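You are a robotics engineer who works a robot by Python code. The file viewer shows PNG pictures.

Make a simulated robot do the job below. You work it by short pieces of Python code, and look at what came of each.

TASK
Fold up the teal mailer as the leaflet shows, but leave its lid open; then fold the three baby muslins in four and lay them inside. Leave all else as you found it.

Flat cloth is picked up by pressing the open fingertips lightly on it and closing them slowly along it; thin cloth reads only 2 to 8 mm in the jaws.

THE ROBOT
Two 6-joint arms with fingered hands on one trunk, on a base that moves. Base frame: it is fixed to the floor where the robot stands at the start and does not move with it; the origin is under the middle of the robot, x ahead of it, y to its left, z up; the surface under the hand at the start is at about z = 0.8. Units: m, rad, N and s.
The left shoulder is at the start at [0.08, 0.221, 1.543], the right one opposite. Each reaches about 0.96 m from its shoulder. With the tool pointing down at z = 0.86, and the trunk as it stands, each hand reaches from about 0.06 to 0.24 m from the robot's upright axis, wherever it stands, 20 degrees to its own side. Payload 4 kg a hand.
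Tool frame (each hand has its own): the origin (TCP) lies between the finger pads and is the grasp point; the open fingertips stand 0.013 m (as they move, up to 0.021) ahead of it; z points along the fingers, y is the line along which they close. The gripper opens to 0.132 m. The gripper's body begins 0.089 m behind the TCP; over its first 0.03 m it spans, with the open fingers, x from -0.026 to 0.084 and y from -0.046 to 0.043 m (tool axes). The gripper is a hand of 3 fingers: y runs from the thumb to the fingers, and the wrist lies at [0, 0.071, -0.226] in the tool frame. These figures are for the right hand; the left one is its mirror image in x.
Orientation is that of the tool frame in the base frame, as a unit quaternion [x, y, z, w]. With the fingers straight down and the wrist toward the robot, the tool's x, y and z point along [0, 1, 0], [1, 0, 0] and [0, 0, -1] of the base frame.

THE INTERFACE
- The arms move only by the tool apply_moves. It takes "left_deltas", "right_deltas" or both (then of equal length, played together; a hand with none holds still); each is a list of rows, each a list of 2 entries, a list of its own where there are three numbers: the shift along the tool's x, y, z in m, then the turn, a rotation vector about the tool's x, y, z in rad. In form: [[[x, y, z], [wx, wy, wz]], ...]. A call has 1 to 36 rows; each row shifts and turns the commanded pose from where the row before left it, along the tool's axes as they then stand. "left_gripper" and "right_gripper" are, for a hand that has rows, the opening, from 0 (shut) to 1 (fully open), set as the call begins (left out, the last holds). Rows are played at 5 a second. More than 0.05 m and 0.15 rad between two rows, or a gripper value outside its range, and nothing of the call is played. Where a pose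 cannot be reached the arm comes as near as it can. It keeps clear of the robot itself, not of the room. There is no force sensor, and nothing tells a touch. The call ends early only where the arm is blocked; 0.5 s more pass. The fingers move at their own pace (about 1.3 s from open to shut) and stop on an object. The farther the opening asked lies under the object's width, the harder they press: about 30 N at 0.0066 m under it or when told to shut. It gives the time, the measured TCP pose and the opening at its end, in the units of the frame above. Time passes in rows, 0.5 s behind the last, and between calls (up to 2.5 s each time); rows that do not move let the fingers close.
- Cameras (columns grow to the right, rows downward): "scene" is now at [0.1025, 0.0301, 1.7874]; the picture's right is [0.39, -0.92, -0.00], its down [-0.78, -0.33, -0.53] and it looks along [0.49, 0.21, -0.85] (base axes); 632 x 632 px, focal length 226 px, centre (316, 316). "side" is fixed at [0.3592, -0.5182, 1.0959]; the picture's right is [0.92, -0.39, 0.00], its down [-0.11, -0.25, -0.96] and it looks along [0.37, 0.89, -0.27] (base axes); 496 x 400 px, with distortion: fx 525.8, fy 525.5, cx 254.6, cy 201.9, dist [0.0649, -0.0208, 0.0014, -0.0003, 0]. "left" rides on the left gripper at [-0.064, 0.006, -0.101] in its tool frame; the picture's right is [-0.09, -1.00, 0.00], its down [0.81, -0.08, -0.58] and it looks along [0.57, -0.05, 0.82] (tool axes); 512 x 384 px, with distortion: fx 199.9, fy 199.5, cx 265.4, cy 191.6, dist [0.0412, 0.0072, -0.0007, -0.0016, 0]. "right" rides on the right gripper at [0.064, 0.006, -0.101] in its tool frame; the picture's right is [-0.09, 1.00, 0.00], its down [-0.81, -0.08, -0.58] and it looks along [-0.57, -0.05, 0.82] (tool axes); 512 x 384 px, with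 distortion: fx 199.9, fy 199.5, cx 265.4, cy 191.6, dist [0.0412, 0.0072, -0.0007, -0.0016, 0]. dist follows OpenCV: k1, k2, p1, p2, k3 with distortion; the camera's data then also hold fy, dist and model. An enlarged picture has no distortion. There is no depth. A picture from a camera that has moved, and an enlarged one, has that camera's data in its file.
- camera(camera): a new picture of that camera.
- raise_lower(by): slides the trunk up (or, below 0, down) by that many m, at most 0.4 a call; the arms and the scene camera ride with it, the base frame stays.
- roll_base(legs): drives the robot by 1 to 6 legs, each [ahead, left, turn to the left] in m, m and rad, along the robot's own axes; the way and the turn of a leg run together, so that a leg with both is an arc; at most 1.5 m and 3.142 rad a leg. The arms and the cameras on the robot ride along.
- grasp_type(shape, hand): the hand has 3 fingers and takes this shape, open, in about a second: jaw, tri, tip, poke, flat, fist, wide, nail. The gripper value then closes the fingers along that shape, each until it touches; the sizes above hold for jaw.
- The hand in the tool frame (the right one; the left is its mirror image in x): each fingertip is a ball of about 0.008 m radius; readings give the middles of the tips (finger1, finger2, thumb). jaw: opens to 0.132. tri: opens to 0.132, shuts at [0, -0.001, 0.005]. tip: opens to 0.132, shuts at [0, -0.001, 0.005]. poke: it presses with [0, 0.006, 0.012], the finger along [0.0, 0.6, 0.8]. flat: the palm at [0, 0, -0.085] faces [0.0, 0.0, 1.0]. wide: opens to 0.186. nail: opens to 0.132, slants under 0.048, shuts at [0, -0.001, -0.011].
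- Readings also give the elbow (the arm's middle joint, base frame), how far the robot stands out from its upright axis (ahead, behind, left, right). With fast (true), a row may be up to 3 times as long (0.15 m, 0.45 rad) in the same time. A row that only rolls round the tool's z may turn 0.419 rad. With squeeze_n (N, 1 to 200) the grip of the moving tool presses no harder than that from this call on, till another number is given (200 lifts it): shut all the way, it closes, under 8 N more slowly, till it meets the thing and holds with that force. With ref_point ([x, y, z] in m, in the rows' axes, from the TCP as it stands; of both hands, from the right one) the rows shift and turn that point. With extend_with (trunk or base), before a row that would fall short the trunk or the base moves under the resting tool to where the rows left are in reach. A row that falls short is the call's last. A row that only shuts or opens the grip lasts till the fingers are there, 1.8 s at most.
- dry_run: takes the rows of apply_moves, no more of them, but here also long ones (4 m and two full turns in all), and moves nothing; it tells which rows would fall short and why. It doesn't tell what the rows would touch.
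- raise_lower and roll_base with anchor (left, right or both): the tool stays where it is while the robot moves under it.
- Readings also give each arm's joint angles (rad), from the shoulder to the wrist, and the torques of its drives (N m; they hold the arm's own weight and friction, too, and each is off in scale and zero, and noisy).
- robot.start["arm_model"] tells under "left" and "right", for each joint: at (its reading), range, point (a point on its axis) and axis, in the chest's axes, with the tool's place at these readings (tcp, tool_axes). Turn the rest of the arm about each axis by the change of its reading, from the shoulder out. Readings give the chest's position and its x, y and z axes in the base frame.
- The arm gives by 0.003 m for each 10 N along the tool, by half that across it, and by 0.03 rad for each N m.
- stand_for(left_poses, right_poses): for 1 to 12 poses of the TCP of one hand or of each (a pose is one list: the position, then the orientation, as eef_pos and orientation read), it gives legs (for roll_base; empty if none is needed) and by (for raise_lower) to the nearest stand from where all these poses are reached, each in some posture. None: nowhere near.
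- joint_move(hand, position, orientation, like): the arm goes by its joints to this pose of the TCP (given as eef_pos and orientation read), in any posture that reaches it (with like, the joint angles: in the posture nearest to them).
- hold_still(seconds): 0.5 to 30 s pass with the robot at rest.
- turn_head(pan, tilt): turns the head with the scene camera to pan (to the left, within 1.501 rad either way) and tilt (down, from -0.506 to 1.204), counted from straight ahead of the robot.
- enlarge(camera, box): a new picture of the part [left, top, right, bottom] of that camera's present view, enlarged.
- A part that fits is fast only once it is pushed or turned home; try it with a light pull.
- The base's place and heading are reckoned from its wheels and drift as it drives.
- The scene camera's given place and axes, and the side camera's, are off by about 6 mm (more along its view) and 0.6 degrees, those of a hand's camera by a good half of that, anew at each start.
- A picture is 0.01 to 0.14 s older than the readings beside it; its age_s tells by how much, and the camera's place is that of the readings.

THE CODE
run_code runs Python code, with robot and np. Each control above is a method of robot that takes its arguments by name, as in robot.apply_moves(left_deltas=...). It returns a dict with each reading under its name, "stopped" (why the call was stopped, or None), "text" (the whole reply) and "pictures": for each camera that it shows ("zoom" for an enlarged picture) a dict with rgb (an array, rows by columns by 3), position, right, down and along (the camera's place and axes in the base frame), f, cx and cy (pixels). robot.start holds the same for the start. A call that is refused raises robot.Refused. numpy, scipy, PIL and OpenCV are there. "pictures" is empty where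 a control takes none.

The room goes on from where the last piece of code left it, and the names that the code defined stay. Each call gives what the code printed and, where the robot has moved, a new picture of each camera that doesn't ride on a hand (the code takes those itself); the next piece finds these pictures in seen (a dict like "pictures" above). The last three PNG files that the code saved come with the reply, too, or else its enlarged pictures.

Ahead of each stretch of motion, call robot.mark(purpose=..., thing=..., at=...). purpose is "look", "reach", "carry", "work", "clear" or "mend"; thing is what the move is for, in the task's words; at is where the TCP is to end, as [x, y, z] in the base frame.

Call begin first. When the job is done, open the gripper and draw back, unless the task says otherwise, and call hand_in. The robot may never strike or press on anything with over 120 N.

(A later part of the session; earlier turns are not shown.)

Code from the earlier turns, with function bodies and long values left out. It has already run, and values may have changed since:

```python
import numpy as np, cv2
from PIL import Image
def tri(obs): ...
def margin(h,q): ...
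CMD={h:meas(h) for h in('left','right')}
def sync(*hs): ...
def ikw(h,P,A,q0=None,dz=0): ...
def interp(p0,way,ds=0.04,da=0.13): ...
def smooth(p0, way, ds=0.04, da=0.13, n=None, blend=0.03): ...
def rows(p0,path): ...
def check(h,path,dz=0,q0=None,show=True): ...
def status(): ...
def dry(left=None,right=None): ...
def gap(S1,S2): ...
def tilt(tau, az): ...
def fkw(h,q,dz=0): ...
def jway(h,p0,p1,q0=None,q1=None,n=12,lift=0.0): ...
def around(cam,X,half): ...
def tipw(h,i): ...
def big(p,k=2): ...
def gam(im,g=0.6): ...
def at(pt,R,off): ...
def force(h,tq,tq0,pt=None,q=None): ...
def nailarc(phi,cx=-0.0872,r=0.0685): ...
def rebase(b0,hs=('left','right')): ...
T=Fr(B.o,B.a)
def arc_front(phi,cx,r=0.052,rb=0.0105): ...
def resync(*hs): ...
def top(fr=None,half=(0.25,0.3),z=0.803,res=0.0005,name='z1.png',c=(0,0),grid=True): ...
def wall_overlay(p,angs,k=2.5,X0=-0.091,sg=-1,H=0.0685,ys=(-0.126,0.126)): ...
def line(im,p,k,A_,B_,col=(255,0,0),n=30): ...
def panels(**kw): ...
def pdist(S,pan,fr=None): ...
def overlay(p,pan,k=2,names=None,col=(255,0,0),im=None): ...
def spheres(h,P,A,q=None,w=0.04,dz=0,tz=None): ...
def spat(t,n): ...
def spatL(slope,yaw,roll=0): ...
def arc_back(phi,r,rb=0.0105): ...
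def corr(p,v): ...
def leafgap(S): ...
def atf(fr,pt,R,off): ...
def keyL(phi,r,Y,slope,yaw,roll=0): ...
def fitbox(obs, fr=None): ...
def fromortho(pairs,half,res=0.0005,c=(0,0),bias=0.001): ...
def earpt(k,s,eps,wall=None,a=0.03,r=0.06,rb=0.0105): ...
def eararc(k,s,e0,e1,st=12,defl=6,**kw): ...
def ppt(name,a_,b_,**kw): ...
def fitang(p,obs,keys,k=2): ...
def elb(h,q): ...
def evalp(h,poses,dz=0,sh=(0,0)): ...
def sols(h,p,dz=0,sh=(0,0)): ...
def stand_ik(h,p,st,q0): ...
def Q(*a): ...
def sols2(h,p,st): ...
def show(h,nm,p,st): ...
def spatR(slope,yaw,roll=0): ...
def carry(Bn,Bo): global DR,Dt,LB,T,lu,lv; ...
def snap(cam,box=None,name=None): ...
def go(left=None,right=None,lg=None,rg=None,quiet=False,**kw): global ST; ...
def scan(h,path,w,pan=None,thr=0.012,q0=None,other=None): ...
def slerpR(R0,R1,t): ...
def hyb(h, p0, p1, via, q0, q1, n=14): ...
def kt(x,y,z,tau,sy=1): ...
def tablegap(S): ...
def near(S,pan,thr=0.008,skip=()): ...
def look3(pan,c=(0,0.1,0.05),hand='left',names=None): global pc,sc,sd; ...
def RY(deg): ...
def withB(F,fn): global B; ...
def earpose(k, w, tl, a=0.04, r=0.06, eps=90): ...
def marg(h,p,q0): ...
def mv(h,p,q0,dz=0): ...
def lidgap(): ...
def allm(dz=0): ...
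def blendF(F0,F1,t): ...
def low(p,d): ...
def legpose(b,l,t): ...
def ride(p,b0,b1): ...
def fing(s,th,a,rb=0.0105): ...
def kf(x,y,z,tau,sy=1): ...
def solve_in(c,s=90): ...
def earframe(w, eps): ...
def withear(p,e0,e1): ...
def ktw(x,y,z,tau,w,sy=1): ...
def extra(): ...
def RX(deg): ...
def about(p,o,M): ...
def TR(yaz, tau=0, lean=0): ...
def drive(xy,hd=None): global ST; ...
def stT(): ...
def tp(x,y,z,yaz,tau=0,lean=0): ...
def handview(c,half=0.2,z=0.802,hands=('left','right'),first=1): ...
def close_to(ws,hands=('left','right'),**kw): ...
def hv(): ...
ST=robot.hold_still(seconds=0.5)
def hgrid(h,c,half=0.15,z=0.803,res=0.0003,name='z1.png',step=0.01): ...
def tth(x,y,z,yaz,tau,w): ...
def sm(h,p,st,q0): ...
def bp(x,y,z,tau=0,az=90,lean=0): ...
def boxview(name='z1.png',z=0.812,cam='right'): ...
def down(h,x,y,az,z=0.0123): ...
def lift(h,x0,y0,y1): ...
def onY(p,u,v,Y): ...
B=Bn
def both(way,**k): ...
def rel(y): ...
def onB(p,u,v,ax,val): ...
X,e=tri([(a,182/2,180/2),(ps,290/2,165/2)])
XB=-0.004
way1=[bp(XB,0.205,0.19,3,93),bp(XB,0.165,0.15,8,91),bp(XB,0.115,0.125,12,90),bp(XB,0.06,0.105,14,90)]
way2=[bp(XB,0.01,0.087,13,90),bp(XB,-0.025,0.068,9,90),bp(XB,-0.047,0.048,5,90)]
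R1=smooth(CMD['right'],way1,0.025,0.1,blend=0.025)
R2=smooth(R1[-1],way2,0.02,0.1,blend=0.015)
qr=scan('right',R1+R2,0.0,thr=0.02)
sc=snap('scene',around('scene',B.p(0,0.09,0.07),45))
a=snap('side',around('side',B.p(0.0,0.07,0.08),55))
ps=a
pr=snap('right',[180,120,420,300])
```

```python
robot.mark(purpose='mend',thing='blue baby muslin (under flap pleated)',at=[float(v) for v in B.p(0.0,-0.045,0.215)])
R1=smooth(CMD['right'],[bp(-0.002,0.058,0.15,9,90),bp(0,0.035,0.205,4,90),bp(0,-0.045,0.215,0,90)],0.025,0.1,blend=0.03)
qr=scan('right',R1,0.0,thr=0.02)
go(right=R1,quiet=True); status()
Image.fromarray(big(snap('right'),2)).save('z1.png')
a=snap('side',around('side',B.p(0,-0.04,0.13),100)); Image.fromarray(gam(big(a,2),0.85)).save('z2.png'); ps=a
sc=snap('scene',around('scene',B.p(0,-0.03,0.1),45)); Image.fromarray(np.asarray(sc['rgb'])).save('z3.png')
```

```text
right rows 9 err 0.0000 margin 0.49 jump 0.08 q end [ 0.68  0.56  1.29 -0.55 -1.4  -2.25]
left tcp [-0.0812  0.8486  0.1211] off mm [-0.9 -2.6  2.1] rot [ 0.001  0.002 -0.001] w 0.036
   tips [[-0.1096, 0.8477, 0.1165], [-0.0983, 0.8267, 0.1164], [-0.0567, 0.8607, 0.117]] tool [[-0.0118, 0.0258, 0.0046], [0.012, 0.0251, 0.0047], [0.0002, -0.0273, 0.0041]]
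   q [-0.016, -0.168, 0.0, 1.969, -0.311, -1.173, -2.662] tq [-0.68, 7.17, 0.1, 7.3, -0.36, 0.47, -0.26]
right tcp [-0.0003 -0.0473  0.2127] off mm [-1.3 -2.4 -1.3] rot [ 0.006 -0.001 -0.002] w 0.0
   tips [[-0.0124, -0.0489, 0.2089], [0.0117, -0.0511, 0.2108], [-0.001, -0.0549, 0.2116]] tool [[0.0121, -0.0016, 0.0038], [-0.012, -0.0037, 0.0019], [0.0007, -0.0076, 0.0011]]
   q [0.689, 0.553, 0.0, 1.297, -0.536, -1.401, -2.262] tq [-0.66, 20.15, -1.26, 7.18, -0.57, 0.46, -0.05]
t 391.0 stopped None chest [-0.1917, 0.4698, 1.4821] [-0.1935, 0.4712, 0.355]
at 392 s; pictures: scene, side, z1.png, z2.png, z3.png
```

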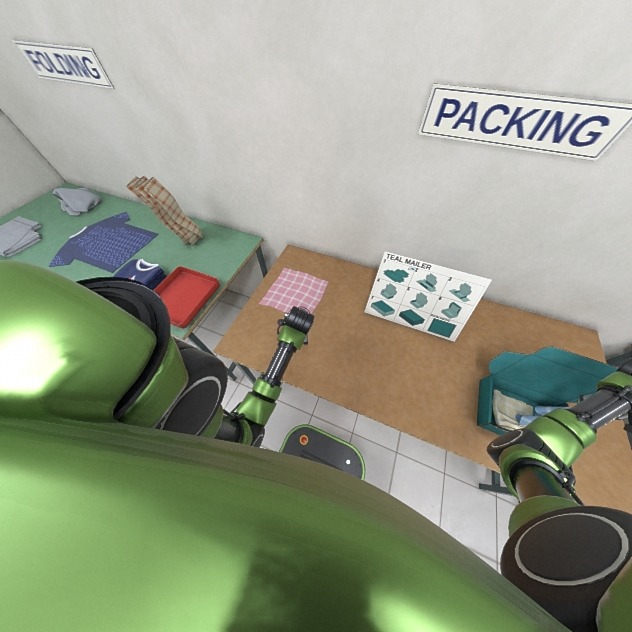

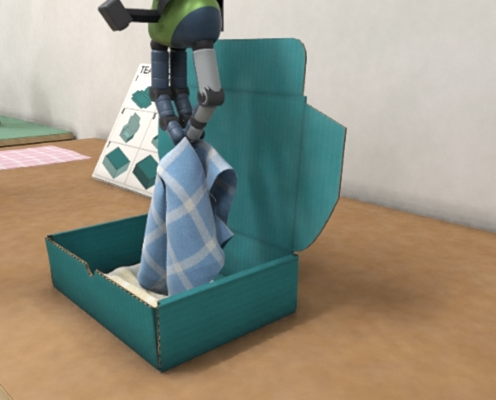

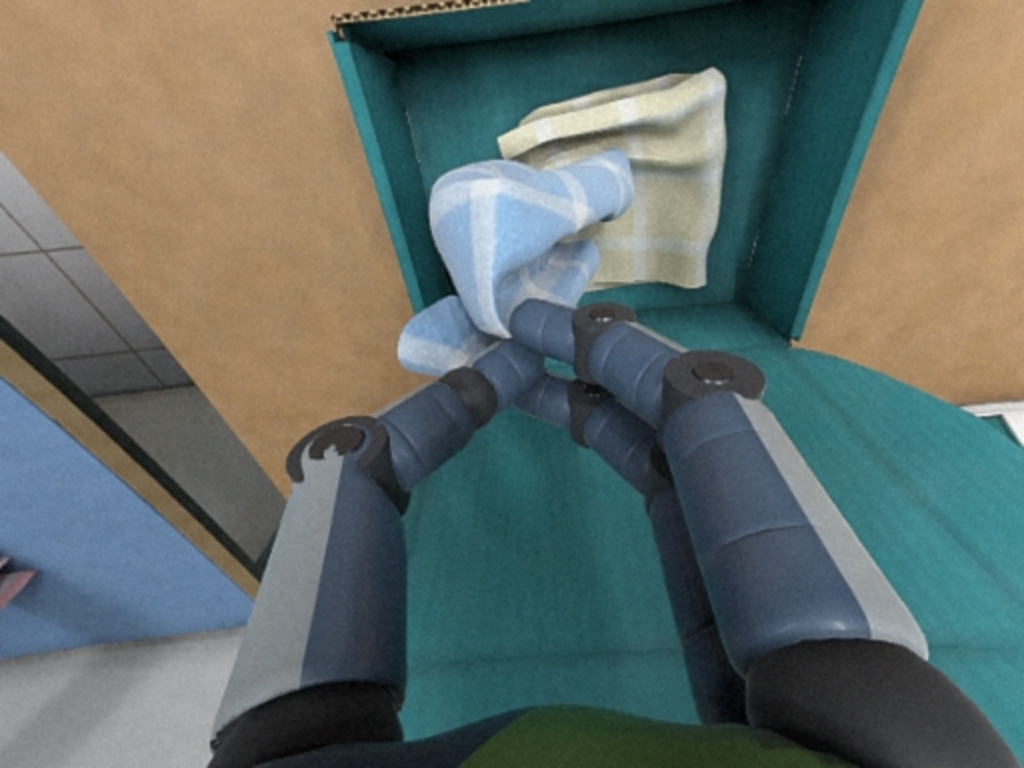

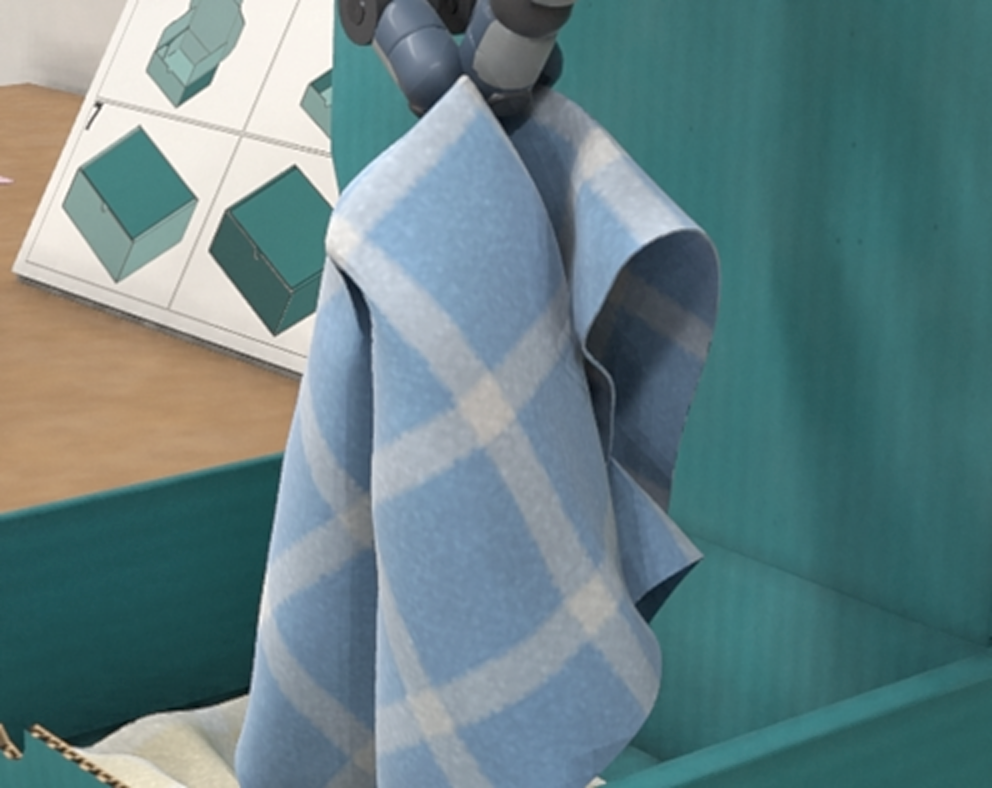

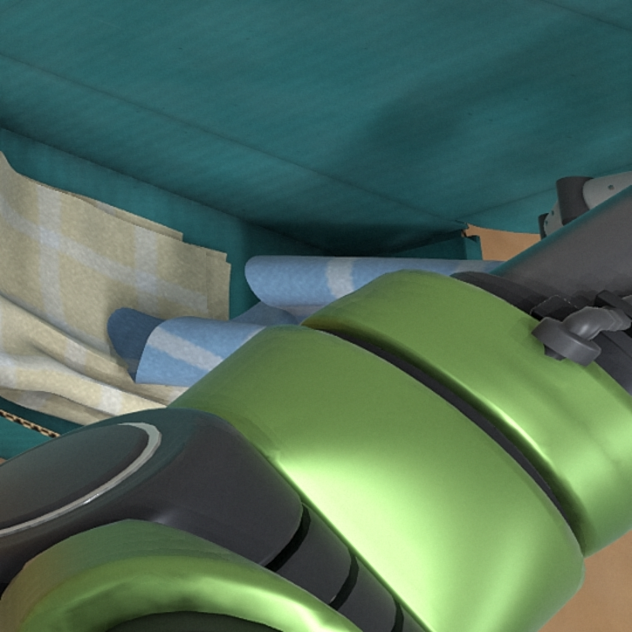

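```python
status()
a=snap('side',[115,115,275,320]); Image.fromarray(gam(big(a,2),0.8)).save('z1.png'); ps=a; print(a['rgb'].shape)
pr=snap('right',[180,60,340,200]); Image.fromarray(gam(big(pr,2),0.9)).save('z2.png')
a=snap('side',[170,130,260,260]); Image.fromarray(gam(big(a,2),0.7)).save('z3.png')
```

```text
left tcp [-0.0812  0.8486  0.1211] off mm [-0.9 -2.6  2.1] rot [ 0.001  0.002 -0.001] w 0.036
   tips [[-0.1096, 0.8477, 0.1165], [-0.0983, 0.8267, 0.1164], [-0.0567, 0.8607, 0.117]] tool [[-0.0118, 0.0258, 0.0046], [0.012, 0.0251, 0.0047], [0.0002, -0.0273, 0.0041]]
   q [-0.016, -0.168, 0.0, 1.969, -0.311, -1.173, -2.662] tq [-0.68, 7.17, 0.1, 7.3, -0.36, 0.47, -0.26]
right tcp [-0.0003 -0.0473  0.2127] off mm [-1.3 -2.4 -1.3] rot [ 0.006 -0.001 -0.002] w 0.0
   tips [[-0.0124, -0.0489, 0.2089], [0.0117, -0.0511, 0.2108], [-0.001, -0.0549, 0.2116]] tool [[0.0121, -0.0016, 0.0038], [-0.012, -0.0037, 0.0019], [0.0007, -0.0076, 0.0011]]
   q [0.689, 0.553, 0.0, 1.297, -0.536, -1.401, -2.262] tq [-0.66, 20.15, -1.26, 7.18, -0.57, 0.46, -0.05]
t 391.0 stopped None chest [-0.1917, 0.4698, 1.4821] [-0.1935, 0.4712, 0.355]
(394, 496, 3)
at 392 s; pictures: z1.png, z2.png, z3.png
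```

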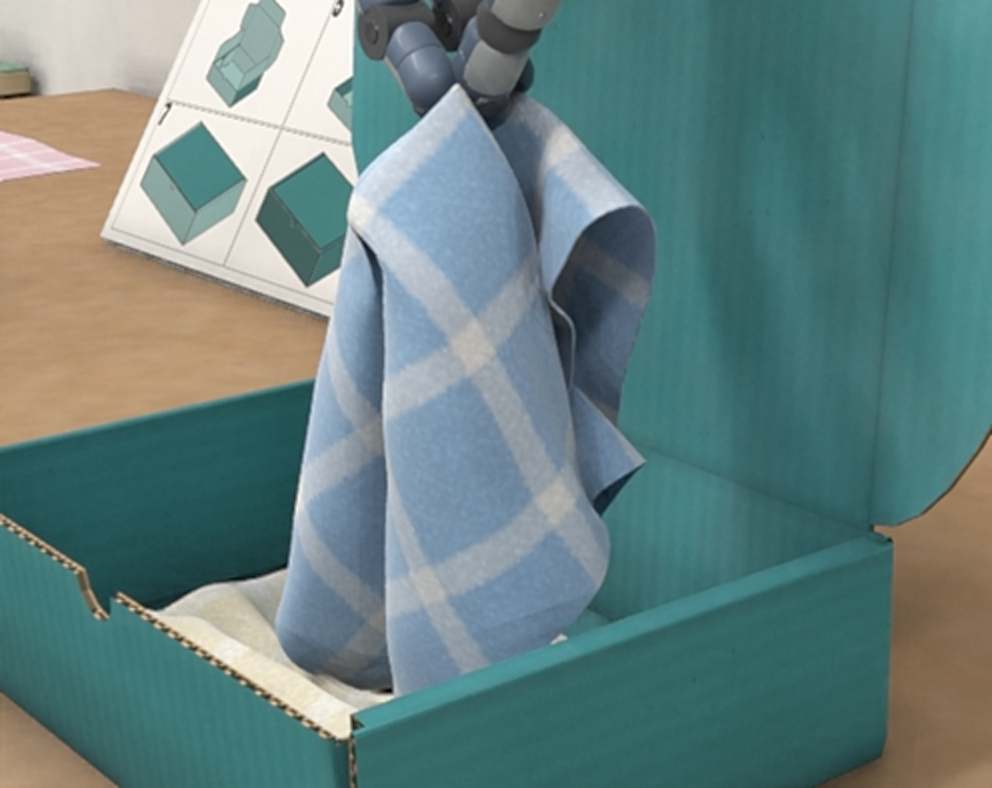

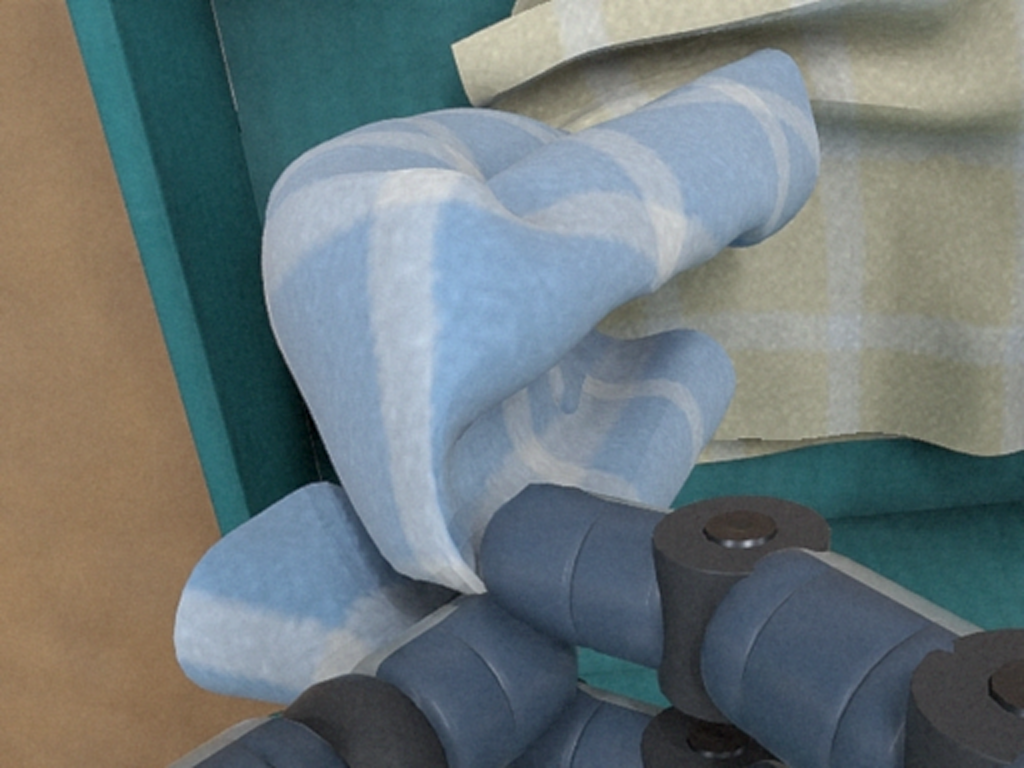

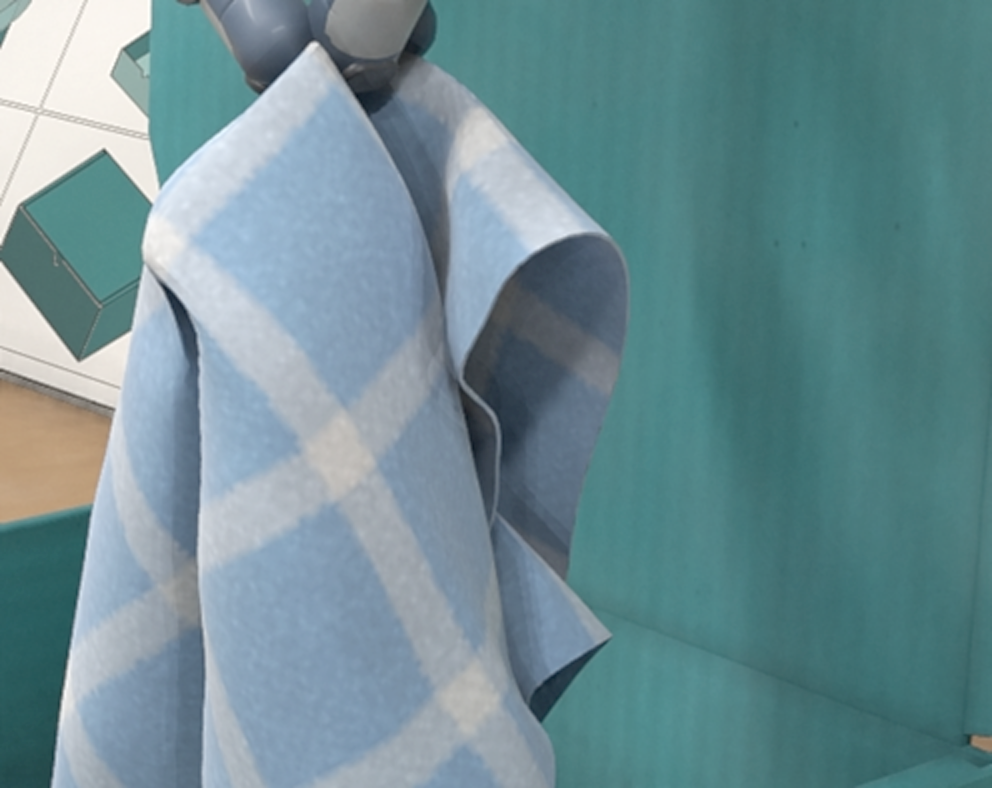

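```python
q0=np.array(ST['right_joint angles'])
print('out of box')
for Y in(-0.04,0.1,0.2,0.3):
    print(Y,[(az,t,marg('right',bp(-0.02,Y,0.335,t,az),q0)) for az,t in((90,0),(110,0),(125,-5),(140,-10))])
print('table')
for X,Y,z in((-0.27,0.38,0.27),(-0.27,0.45,0.27),(-0.2,0.45,0.18),(-0.1,0.5,0.08),(-0.04,0.52,0.03)):
    print(X,Y,z,[(az,t,l,marg('right',tp(X,Y,z,az,t,l),q0)) for az,t,l in((100,0,0),(100,0,-20),(120,0,0),(120,0,-20),(140,-10,-10))])
ql0=np.array(ST['left_joint angles'])
print('left pinch')
for X in(-0.3,-0.26,-0.2):
    print(X,[(Y,marg('left',tp(X,Y,0.0125,180,2,0),ql0)) for Y in(0.4,0.45,0.5,0.55,0.6,0.7)])
print('right pinch')
for X in(-0.3,-0.26,-0.2):
    print(X,[(Y,marg('right',tp(X,Y,0.0125,180,2,0),np.array([-0.35,-0.14,0,1.64,-0.3,-0.9,-2.6]))) for Y in(0.35,0.4,0.45,0.5,0.55,0.6)])
print(TR(90,0,-20)[:,2]@T.R)
```

```text
out of box
-0.04 [(90, 0, '0.33/0.46'), (110, 0, '0.27/0.46'), (125, -5, '0.05/0.44'), (140, -10, '0.00!/0.42')]
0.1 [(90, 0, '0.12/0.40'), (110, 0, '0.25/0.39'), (125, -5, '0.20/0.37'), (140, -10, '0.00!/0.35')]
0.2 [(90, 0, '0.00!/0.36'), (110, 0, '0.13/0.35'), (125, -5, '0.29/0.33'), (140, -10, '0.14/0.31')]
0.3 [(90, 0, '0.00!/0.33'), (110, 0, '0.02/0.32'), (125, -5, '0.18/0.30'), (140, -10, '0.31/0.28')]
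table
-0.27 0.38 0.27 [(100, 0, 0, '0.00!/0.24'), (100, 0, -20, '0.07/0.24'), (120, 0, 0, '0.09/0.23'), (120, 0, -20, '0.03/0.23'), (140, -10, -10, '0.03/0.24')]
-0.27 0.45 0.27 [(100, 0, 0, '0.00!/0.23'), (100, 0, -20, '0.02/0.25'), (120, 0, 0, '0.00!/0.23'), (120, 0, -20, '0.07/0.25'), (140, -10, -10, '0.09/0.26')]
-0.2 0.45 0.18 [(100, 0, 0, '0.02/0.24'), (100, 0, -20, '0.28/0.24'), (120, 0, 0, '0.23/0.24'), (120, 0, -20, '0.42/0.24'), (140, -10, -10, '0.43/0.24')]
-0.1 0.5 0.08 [(100, 0, 0, '0.29/0.28'), (100, 0, -20, '0.50/0.24'), (120, 0, 0, '0.49/0.26'), (120, 0, -20, '0.76/0.24'), (140, -10, -10, '0.89/0.24')]
-0.04 0.52 0.03 [(100, 0, 0, '0.56/0.34'), (100, 0, -20, '0.67/0.27'), (120, 0, 0, '0.71/0.31'), (120, 0, -20, '0.92/0.26'), (140, -10, -10, '1.04/0.26')]
left pinch
-0.3 [(0.4, '0.76/0.17'), (0.45, '0.82/0.19'), (0.5, '0.86/0.21'), (0.55, '0.90/0.23'), (0.6, '0.84/0.25'), (0.7, '0.55/0.26')]
-0.26 [(0.4, '0.84/0.18'), (0.45, '0.89/0.19'), (0.5, '0.91/0.20'), (0.55, '0.85/0.22'), (0.6, '0.75/0.23'), (0.7, '0.45/0.25')]
-0.2 [(0.4, '0.79/0.21'), (0.45, '0.96/0.20'), (0.5, '0.86/0.21'), (0.55, '0.76/0.22'), (0.6, '0.64/0.22'), (0.7, '0.35/0.23')]
right pinch
-0.3 [(0.35, '0.00!/0.21'), (0.4, '0.00!/0.24'), (0.45, '0.30/0.26'), (0.5, '0.53/0.27'), (0.55, '0.70/0.26'), (0.6, '0.83/0.25')]
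-0.26 [(0.35, '0.00!/0.21'), (0.4, '0.00!/0.23'), (0.45, '0.22/0.24'), (0.5, '0.44/0.25'), (0.55, '0.61/0.25'), (0.6, '0.74/0.24')]
-0.2 [(0.35, '0.00!/0.23'), (0.4, '0.00!/0.23'), (0.45, '0.15/0.23'), (0.5, '0.34/0.23'), (0.55, '0.50/0.23'), (0.6, '0.63/0.23')]
[ 0.342  -0.     -0.9397]
at 392 s; pictures: none, as the robot has not moved
```

```python
robot.mark(purpose='mend',thing='blue baby muslin (slipped open; back to the table)',at=[float(v) for v in T.p(-0.04,0.6,0.03)])
R1=smooth(CMD['right'],[bp(-0.005,-0.04,0.30,0,94),bp(-0.015,0.0,0.342,0,101),bp(-0.025,0.12,0.342,0,113),bp(-0.03,0.23,0.335,-4,126),bp(-0.04,0.30,0.305,-7,136)],0.035,0.1,blend=0.03)
qr=scan('right',R1,0.0,thr=0.02); print([round(margin('right',q),2) for q in qr])
go(right=R1,quiet=True); stT()
Image.fromarray(big(snap('right'),2)).save('z1.png')
a=snap('side',around('side',B.p(-0.04,0.3,0.17),115)); Image.fromarray(gam(big(a,2),0.85)).save('z2.png'); ps=a
sc=snap('scene',around('scene',B.p(-0.04,0.22,0.12),70)); Image.fromarray(np.asarray(sc['rgb'])).save('z3.png')
```

```text
right rows 14 err 0.0000 margin 0.22 jump 0.11 q end [ 0.03  0.08  2.25 -0.53 -1.65 -2.62]
[np.float64(0.57), np.float64(0.5), np.float64(0.44), np.float64(0.37), np.float64(0.31), np.float64(0.28), np.float64(0.25), np.float64(0.23), np.float64(0.22), np.float64(0.23), np.float64(0.24), np.float64(0.28), np.float64(0.33), np.float64(0.32)]
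l tcp [-0.19    0.8482  0.1208] off mm [-1.  -1.8  1.8] rot [ 0.001  0.001 -0.001] w 0.036 tips [[-0.2184, 0.8481, 0.1162], [-0.2077, 0.8268, 0.1161], [-0.1651, 0.8596, 0.1167]]
   q [-0.016, -0.168, 0.0, 1.969, -0.311, -1.173, -2.662] tq [-0.67, 6.64, 0.33, 7.07, -0.3, 0.5, -0.27]
r tcp [-0.1648  0.2956  0.3036] off mm [-1.6 -2.2 -0.4] rot [ 0.006 -0.001 -0.001] w 0.0 tips [[-0.1721, 0.2857, 0.3], [-0.1549, 0.3024, 0.3006], [-0.1596, 0.2908, 0.3034]]
   q [0.052, 0.072, 0.0, 2.262, -0.515, -1.655, -2.623] tq [-0.23, 10.15, -1.39, 6.35, -0.31, 0.71, -0.11]
t 396.3 stopped None
at 397 s; pictures: scene, side, z1.png, z2.png, z3.png
```

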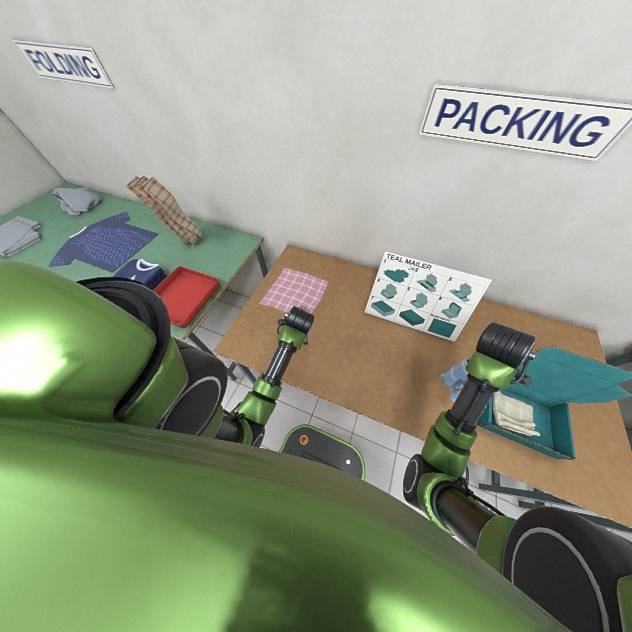

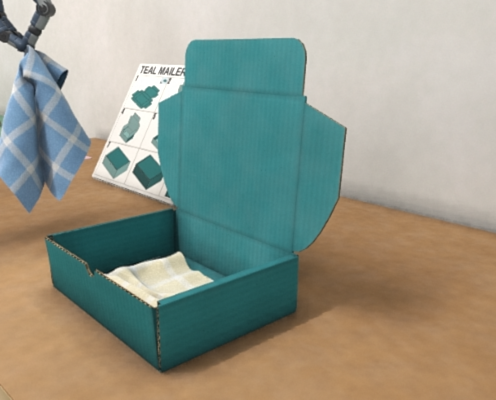

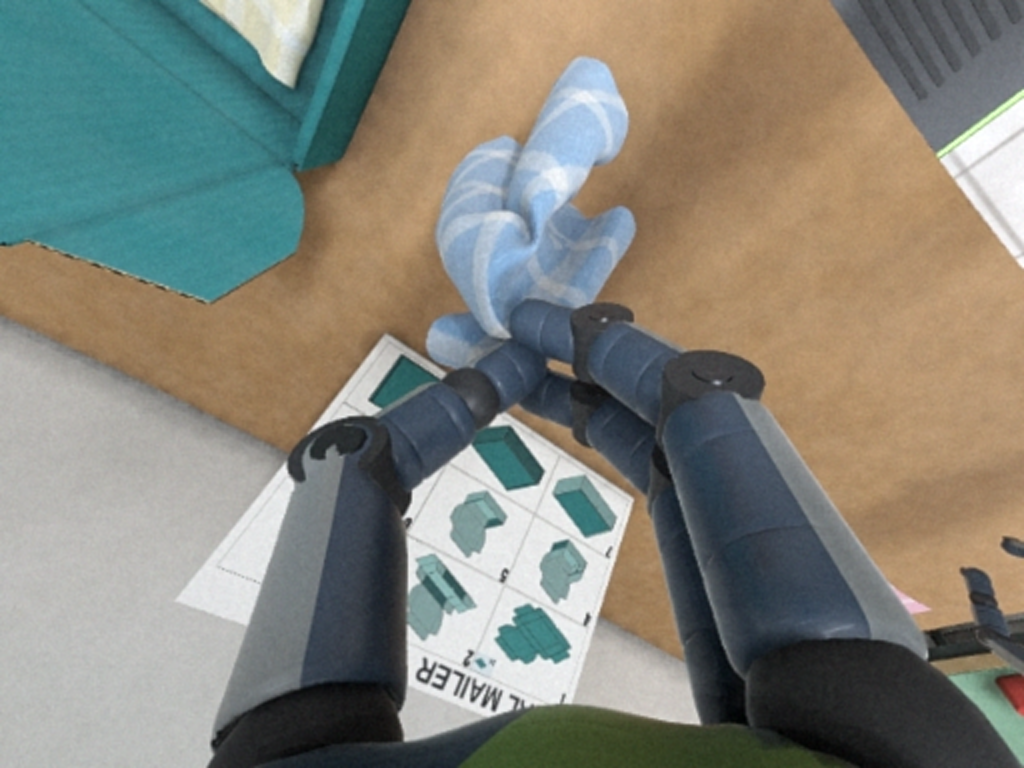

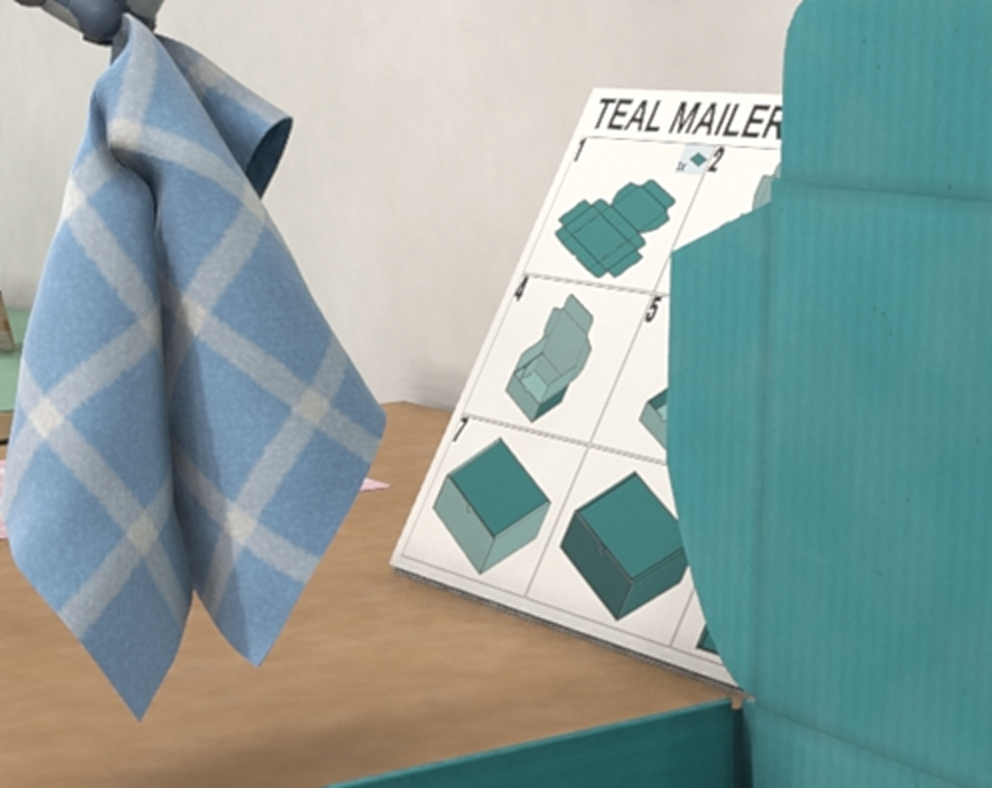

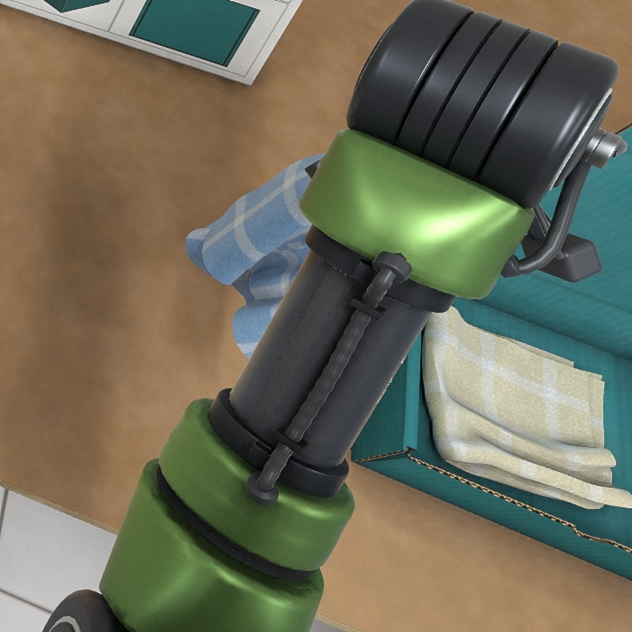

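```python
way=[tp(-0.225,0.40,0.288,144,-9,0),tp(-0.262,0.48,0.272,148,-10,-3),tp(-0.243,0.528,0.235,146,-10,-6),tp(-0.203,0.567,0.18,138,-7,-9),tp(-0.148,0.60,0.115,126,-4,-11),tp(-0.085,0.628,0.058,116,-2,-12),tp(-0.03,0.648,0.03,110,0,-12)]
R1=smooth(CMD['right'],way,0.03,0.1,blend=0.03)
SLs=spheres('left',*CMD['left'],np.array(ST['left_joint angles']),0.035)
qr=scan('right',R1,0.0,thr=0.02,other=SLs); print([round(margin('right',q),2) for q in qr]); print(leafgap(spheres('right',*R1[-1],qr[-1],0.035)),gap(spheres('right',*R1[-1],qr[-1],0.035),SLs))
dry(right=R1)
```

```text
right rows 21 err 0.0000 margin 0.16 jump 0.29 q end [-0.59  0.74  0.38 -0.78 -1.24 -0.95]
19 [0.073 0.649 0.035]  table:19(#10)   
20 [0.085 0.654 0.029]  table:13(#10)   
[np.float64(0.3), np.float64(0.25), np.float64(0.21), np.float64(0.18), np.float64(0.16), np.float64(0.16), np.float64(0.16), np.float64(0.2), np.float64(0.28), np.float64(0.37), np.float64(0.4), np.float64(0.41), np.float64(0.42), np.float64(0.44), np.float64(0.45), np.float64(0.47), np.float64(0.5), np.float64(0.54), np.float64(0.59), np.float64(0.62), np.float64(0.34)]
0.11128869170246361 0.07082061965631418
every row is in reach
right fingertips at the last pose, as now bent (base frame): [[0.365, 0.72, 0.824], [0.384, 0.735, 0.83], [0.378, 0.723, 0.829]]
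at 398 s; pictures: scene, side
```

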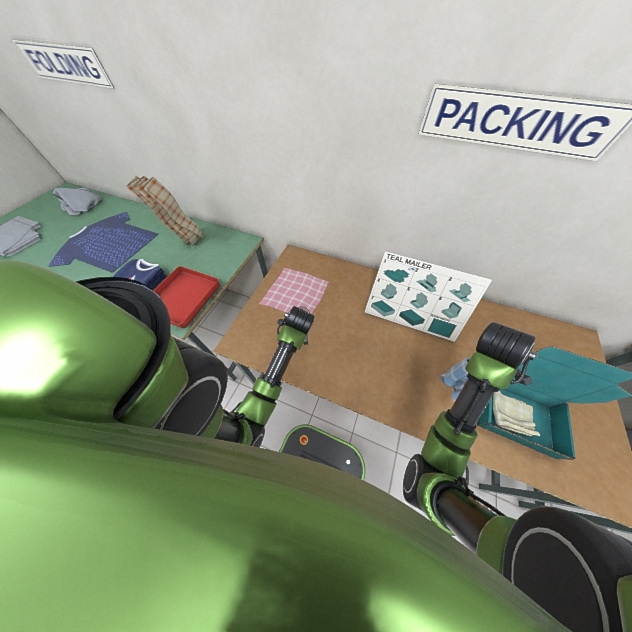

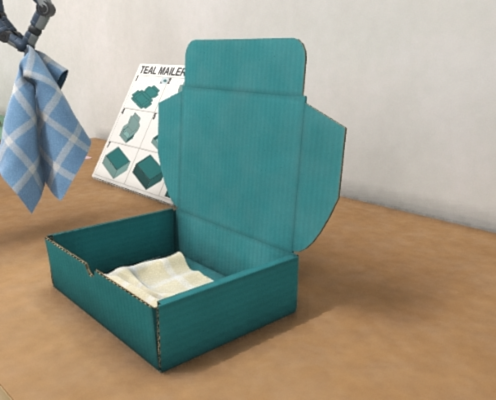

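```python
way[-1]=tp(-0.045,0.643,0.035,112,0,-13)
R1=smooth(CMD['right'],way,0.03,0.1,blend=0.03); check('right',R1)
go(right=R1,quiet=True); stT()
Image.fromarray(big(snap('right'),2)).save('z1.png')
top(T,(0.2,0.25),0.803,0.0005,'z2.png',c=(-0.15,0.6))
pL=hgrid('left',(-0.17,0.62),0.18,0.804,0.0004,'z3.png')
```

```text
right rows 21 err 0.0000 margin 0.16 jump 0.21 q end [-0.59  0.57  0.71 -0.76 -1.32 -1.07]
l tcp [-0.1903  0.8489  0.1208] off mm [-1.3 -1.1  1.8] rot [-0.001  0.001 -0.001] w 0.036 tips [[-0.2186, 0.8487, 0.1162], [-0.208, 0.8274, 0.1162], [-0.1654, 0.8602, 0.1166]]
   q [-0.016, -0.169, 0.0, 1.97, -0.311, -1.173, -2.662] tq [-0.68, 7.21, 0.02, 7.41, -0.27, 0.45, -0.21]
r tcp [-0.0459  0.6414  0.0351] off mm [-1.9 -1.6  1.1] rot [-0.    -0.003  0.002] w 0.0 tips [[-0.0548, 0.6345, 0.0298], [-0.033, 0.642, 0.0367], [-0.0441, 0.6383, 0.0349]]
   q [-0.597, 0.529, 0.0, 0.791, -0.754, -1.346, -1.091] tq [-0.51, 19.02, -0.96, 6.43, -0.69, 0.05, -0.01]
t 402.6 stopped None
at 403 s; pictures: scene, side, z1.png, z2.png, z3.png
```

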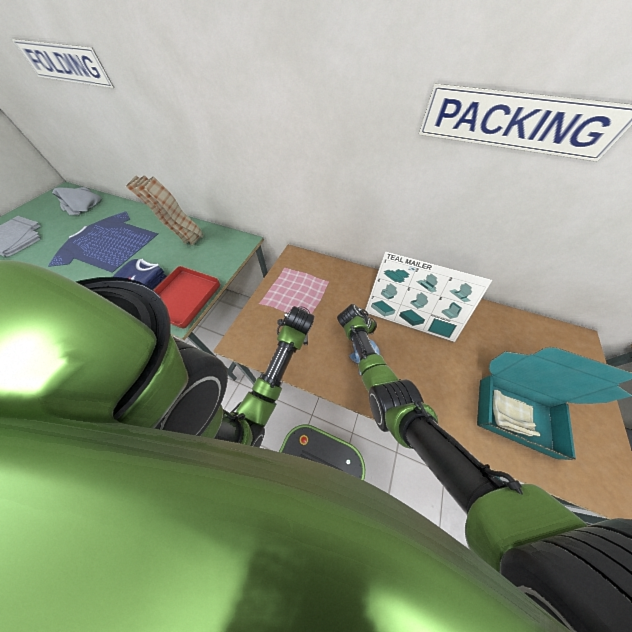

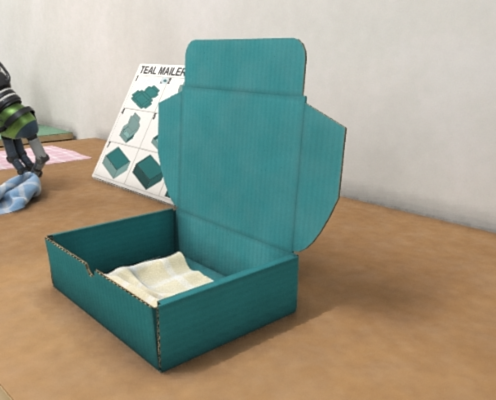

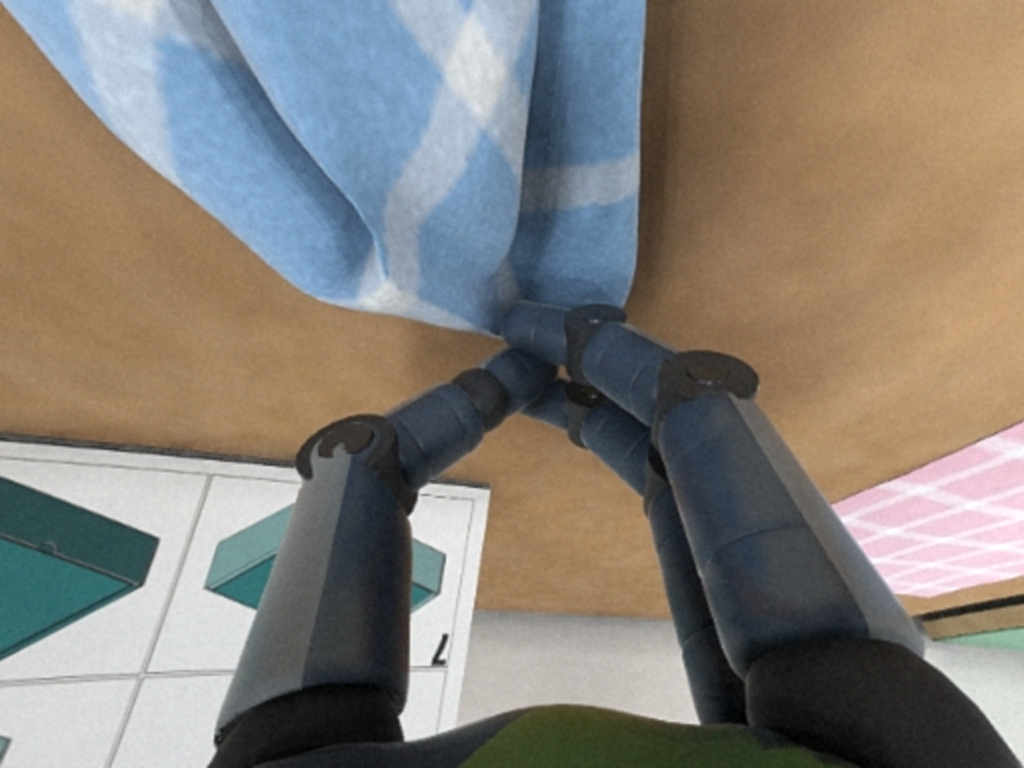

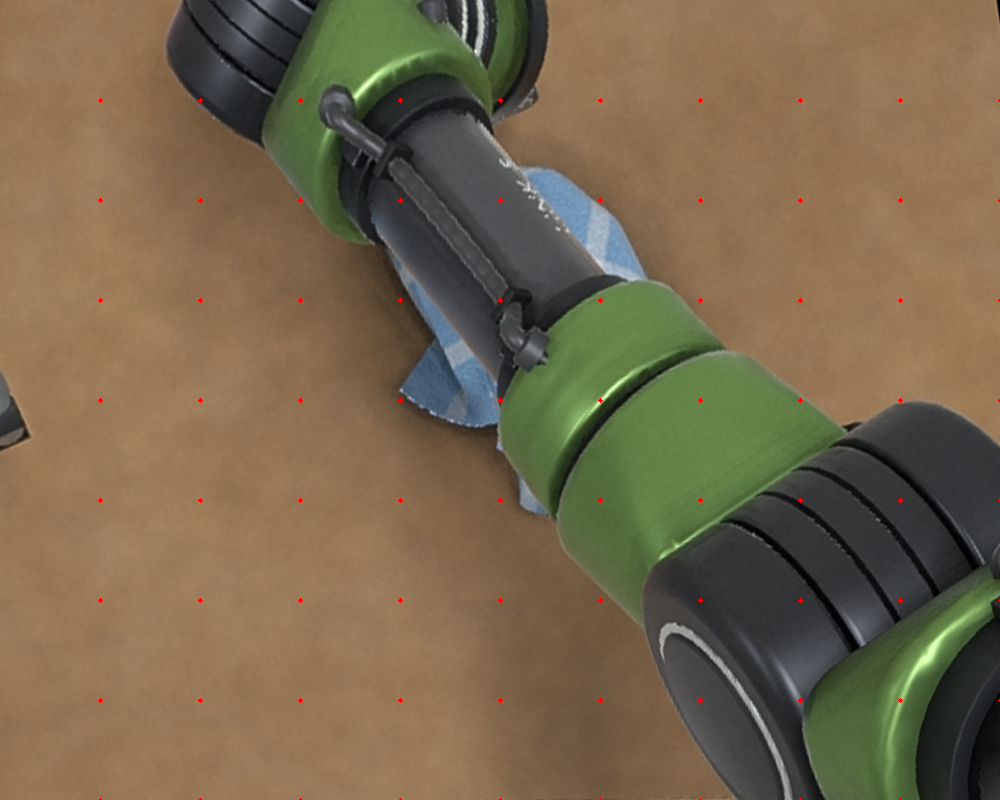

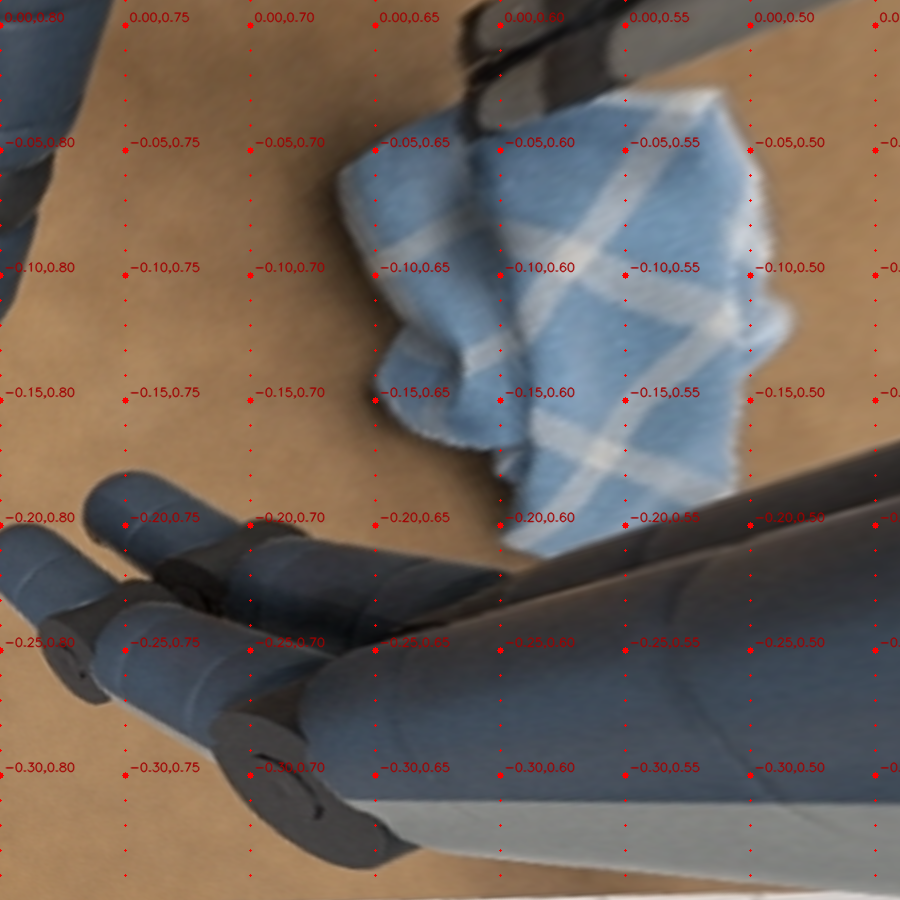

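```python
robot.mark(purpose='mend',thing='blue baby muslin (let go, to take it by two corners)',at=[float(v) for v in T.p(-0.22,0.44,0.09)])
R0=[tp(-0.045,0.643,0.036,112,0,-13),tp(-0.045,0.643,0.038,112,0,-13),tp(-0.045,0.643,0.043,112,0,-13),tp(-0.046,0.642,0.055,113,0,-13)]
R1=R0+smooth(R0[-1],[tp(-0.055,0.635,0.10,120,-2,-12),tp(-0.13,0.53,0.11,142,-1,-5),tp(-0.22,0.44,0.09,160,2,0)],0.04,0.13,blend=0.03)
qr=scan('right',R1,0.033,thr=0.01,other=SLs); print([round(margin('right',q),2) for q in qr])
go(right=R1,rg=0.033/0.132,quiet=True); stT()
pR=hgrid('right',(-0.17,0.58),0.16,0.804,0.00035,'z1.png')
top(T,(0.16,0.2),0.803,0.0004,'z2.png',c=(-0.15,0.6))
pL=hgrid('left',(-0.17,0.62),0.18,0.804,0.0004,'z3.png')
```

```text
right rows 13 err 0.0000 margin 0.52 jump 0.23 q end [-0.26 -0.2   1.91 -0.39 -1.17 -2.48]
[np.float64(0.68), np.float64(0.67), np.float64(0.66), np.float64(0.63), np.float64(0.59), np.float64(0.56), np.float64(0.59), np.float64(0.62), np.float64(0.66), np.float64(0.7), np.float64(0.75), np.float64(0.6), np.float64(0.52)]
l tcp [-0.1898  0.8484  0.1207] off mm [-0.8 -1.6  1.7] rot [ 0.001  0.001 -0.001] w 0.036 tips [[-0.2182, 0.8482, 0.1161], [-0.2075, 0.8269, 0.116], [-0.165, 0.8597, 0.1166]]
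   q [-0.016, -0.164, 0.0, 1.965, -0.311, -1.173, -2.662] tq [-1.2, 7.1, 0.05, 7.17, -0.39, 0.5, -0.22]
r tcp [-0.2203  0.4379  0.0894] off mm [-1.3 -2.1  0.4] rot [ 0.007 -0.002  0.002] w 0.0325 tips [[-0.2473, 0.4352, 0.0855], [-0.239, 0.4576, 0.0857], [-0.1962, 0.4293, 0.0842]]
   q [-0.253, -0.215, 0.0, 1.925, -0.382, -1.161, -2.487] tq [-0.18, 5.93, -1.56, 7.81, -0.28, 0.53, -0.14]
t 405.7 stopped None
at 406 s; pictures: scene, side, z1.png, z2.png, z3.png
```

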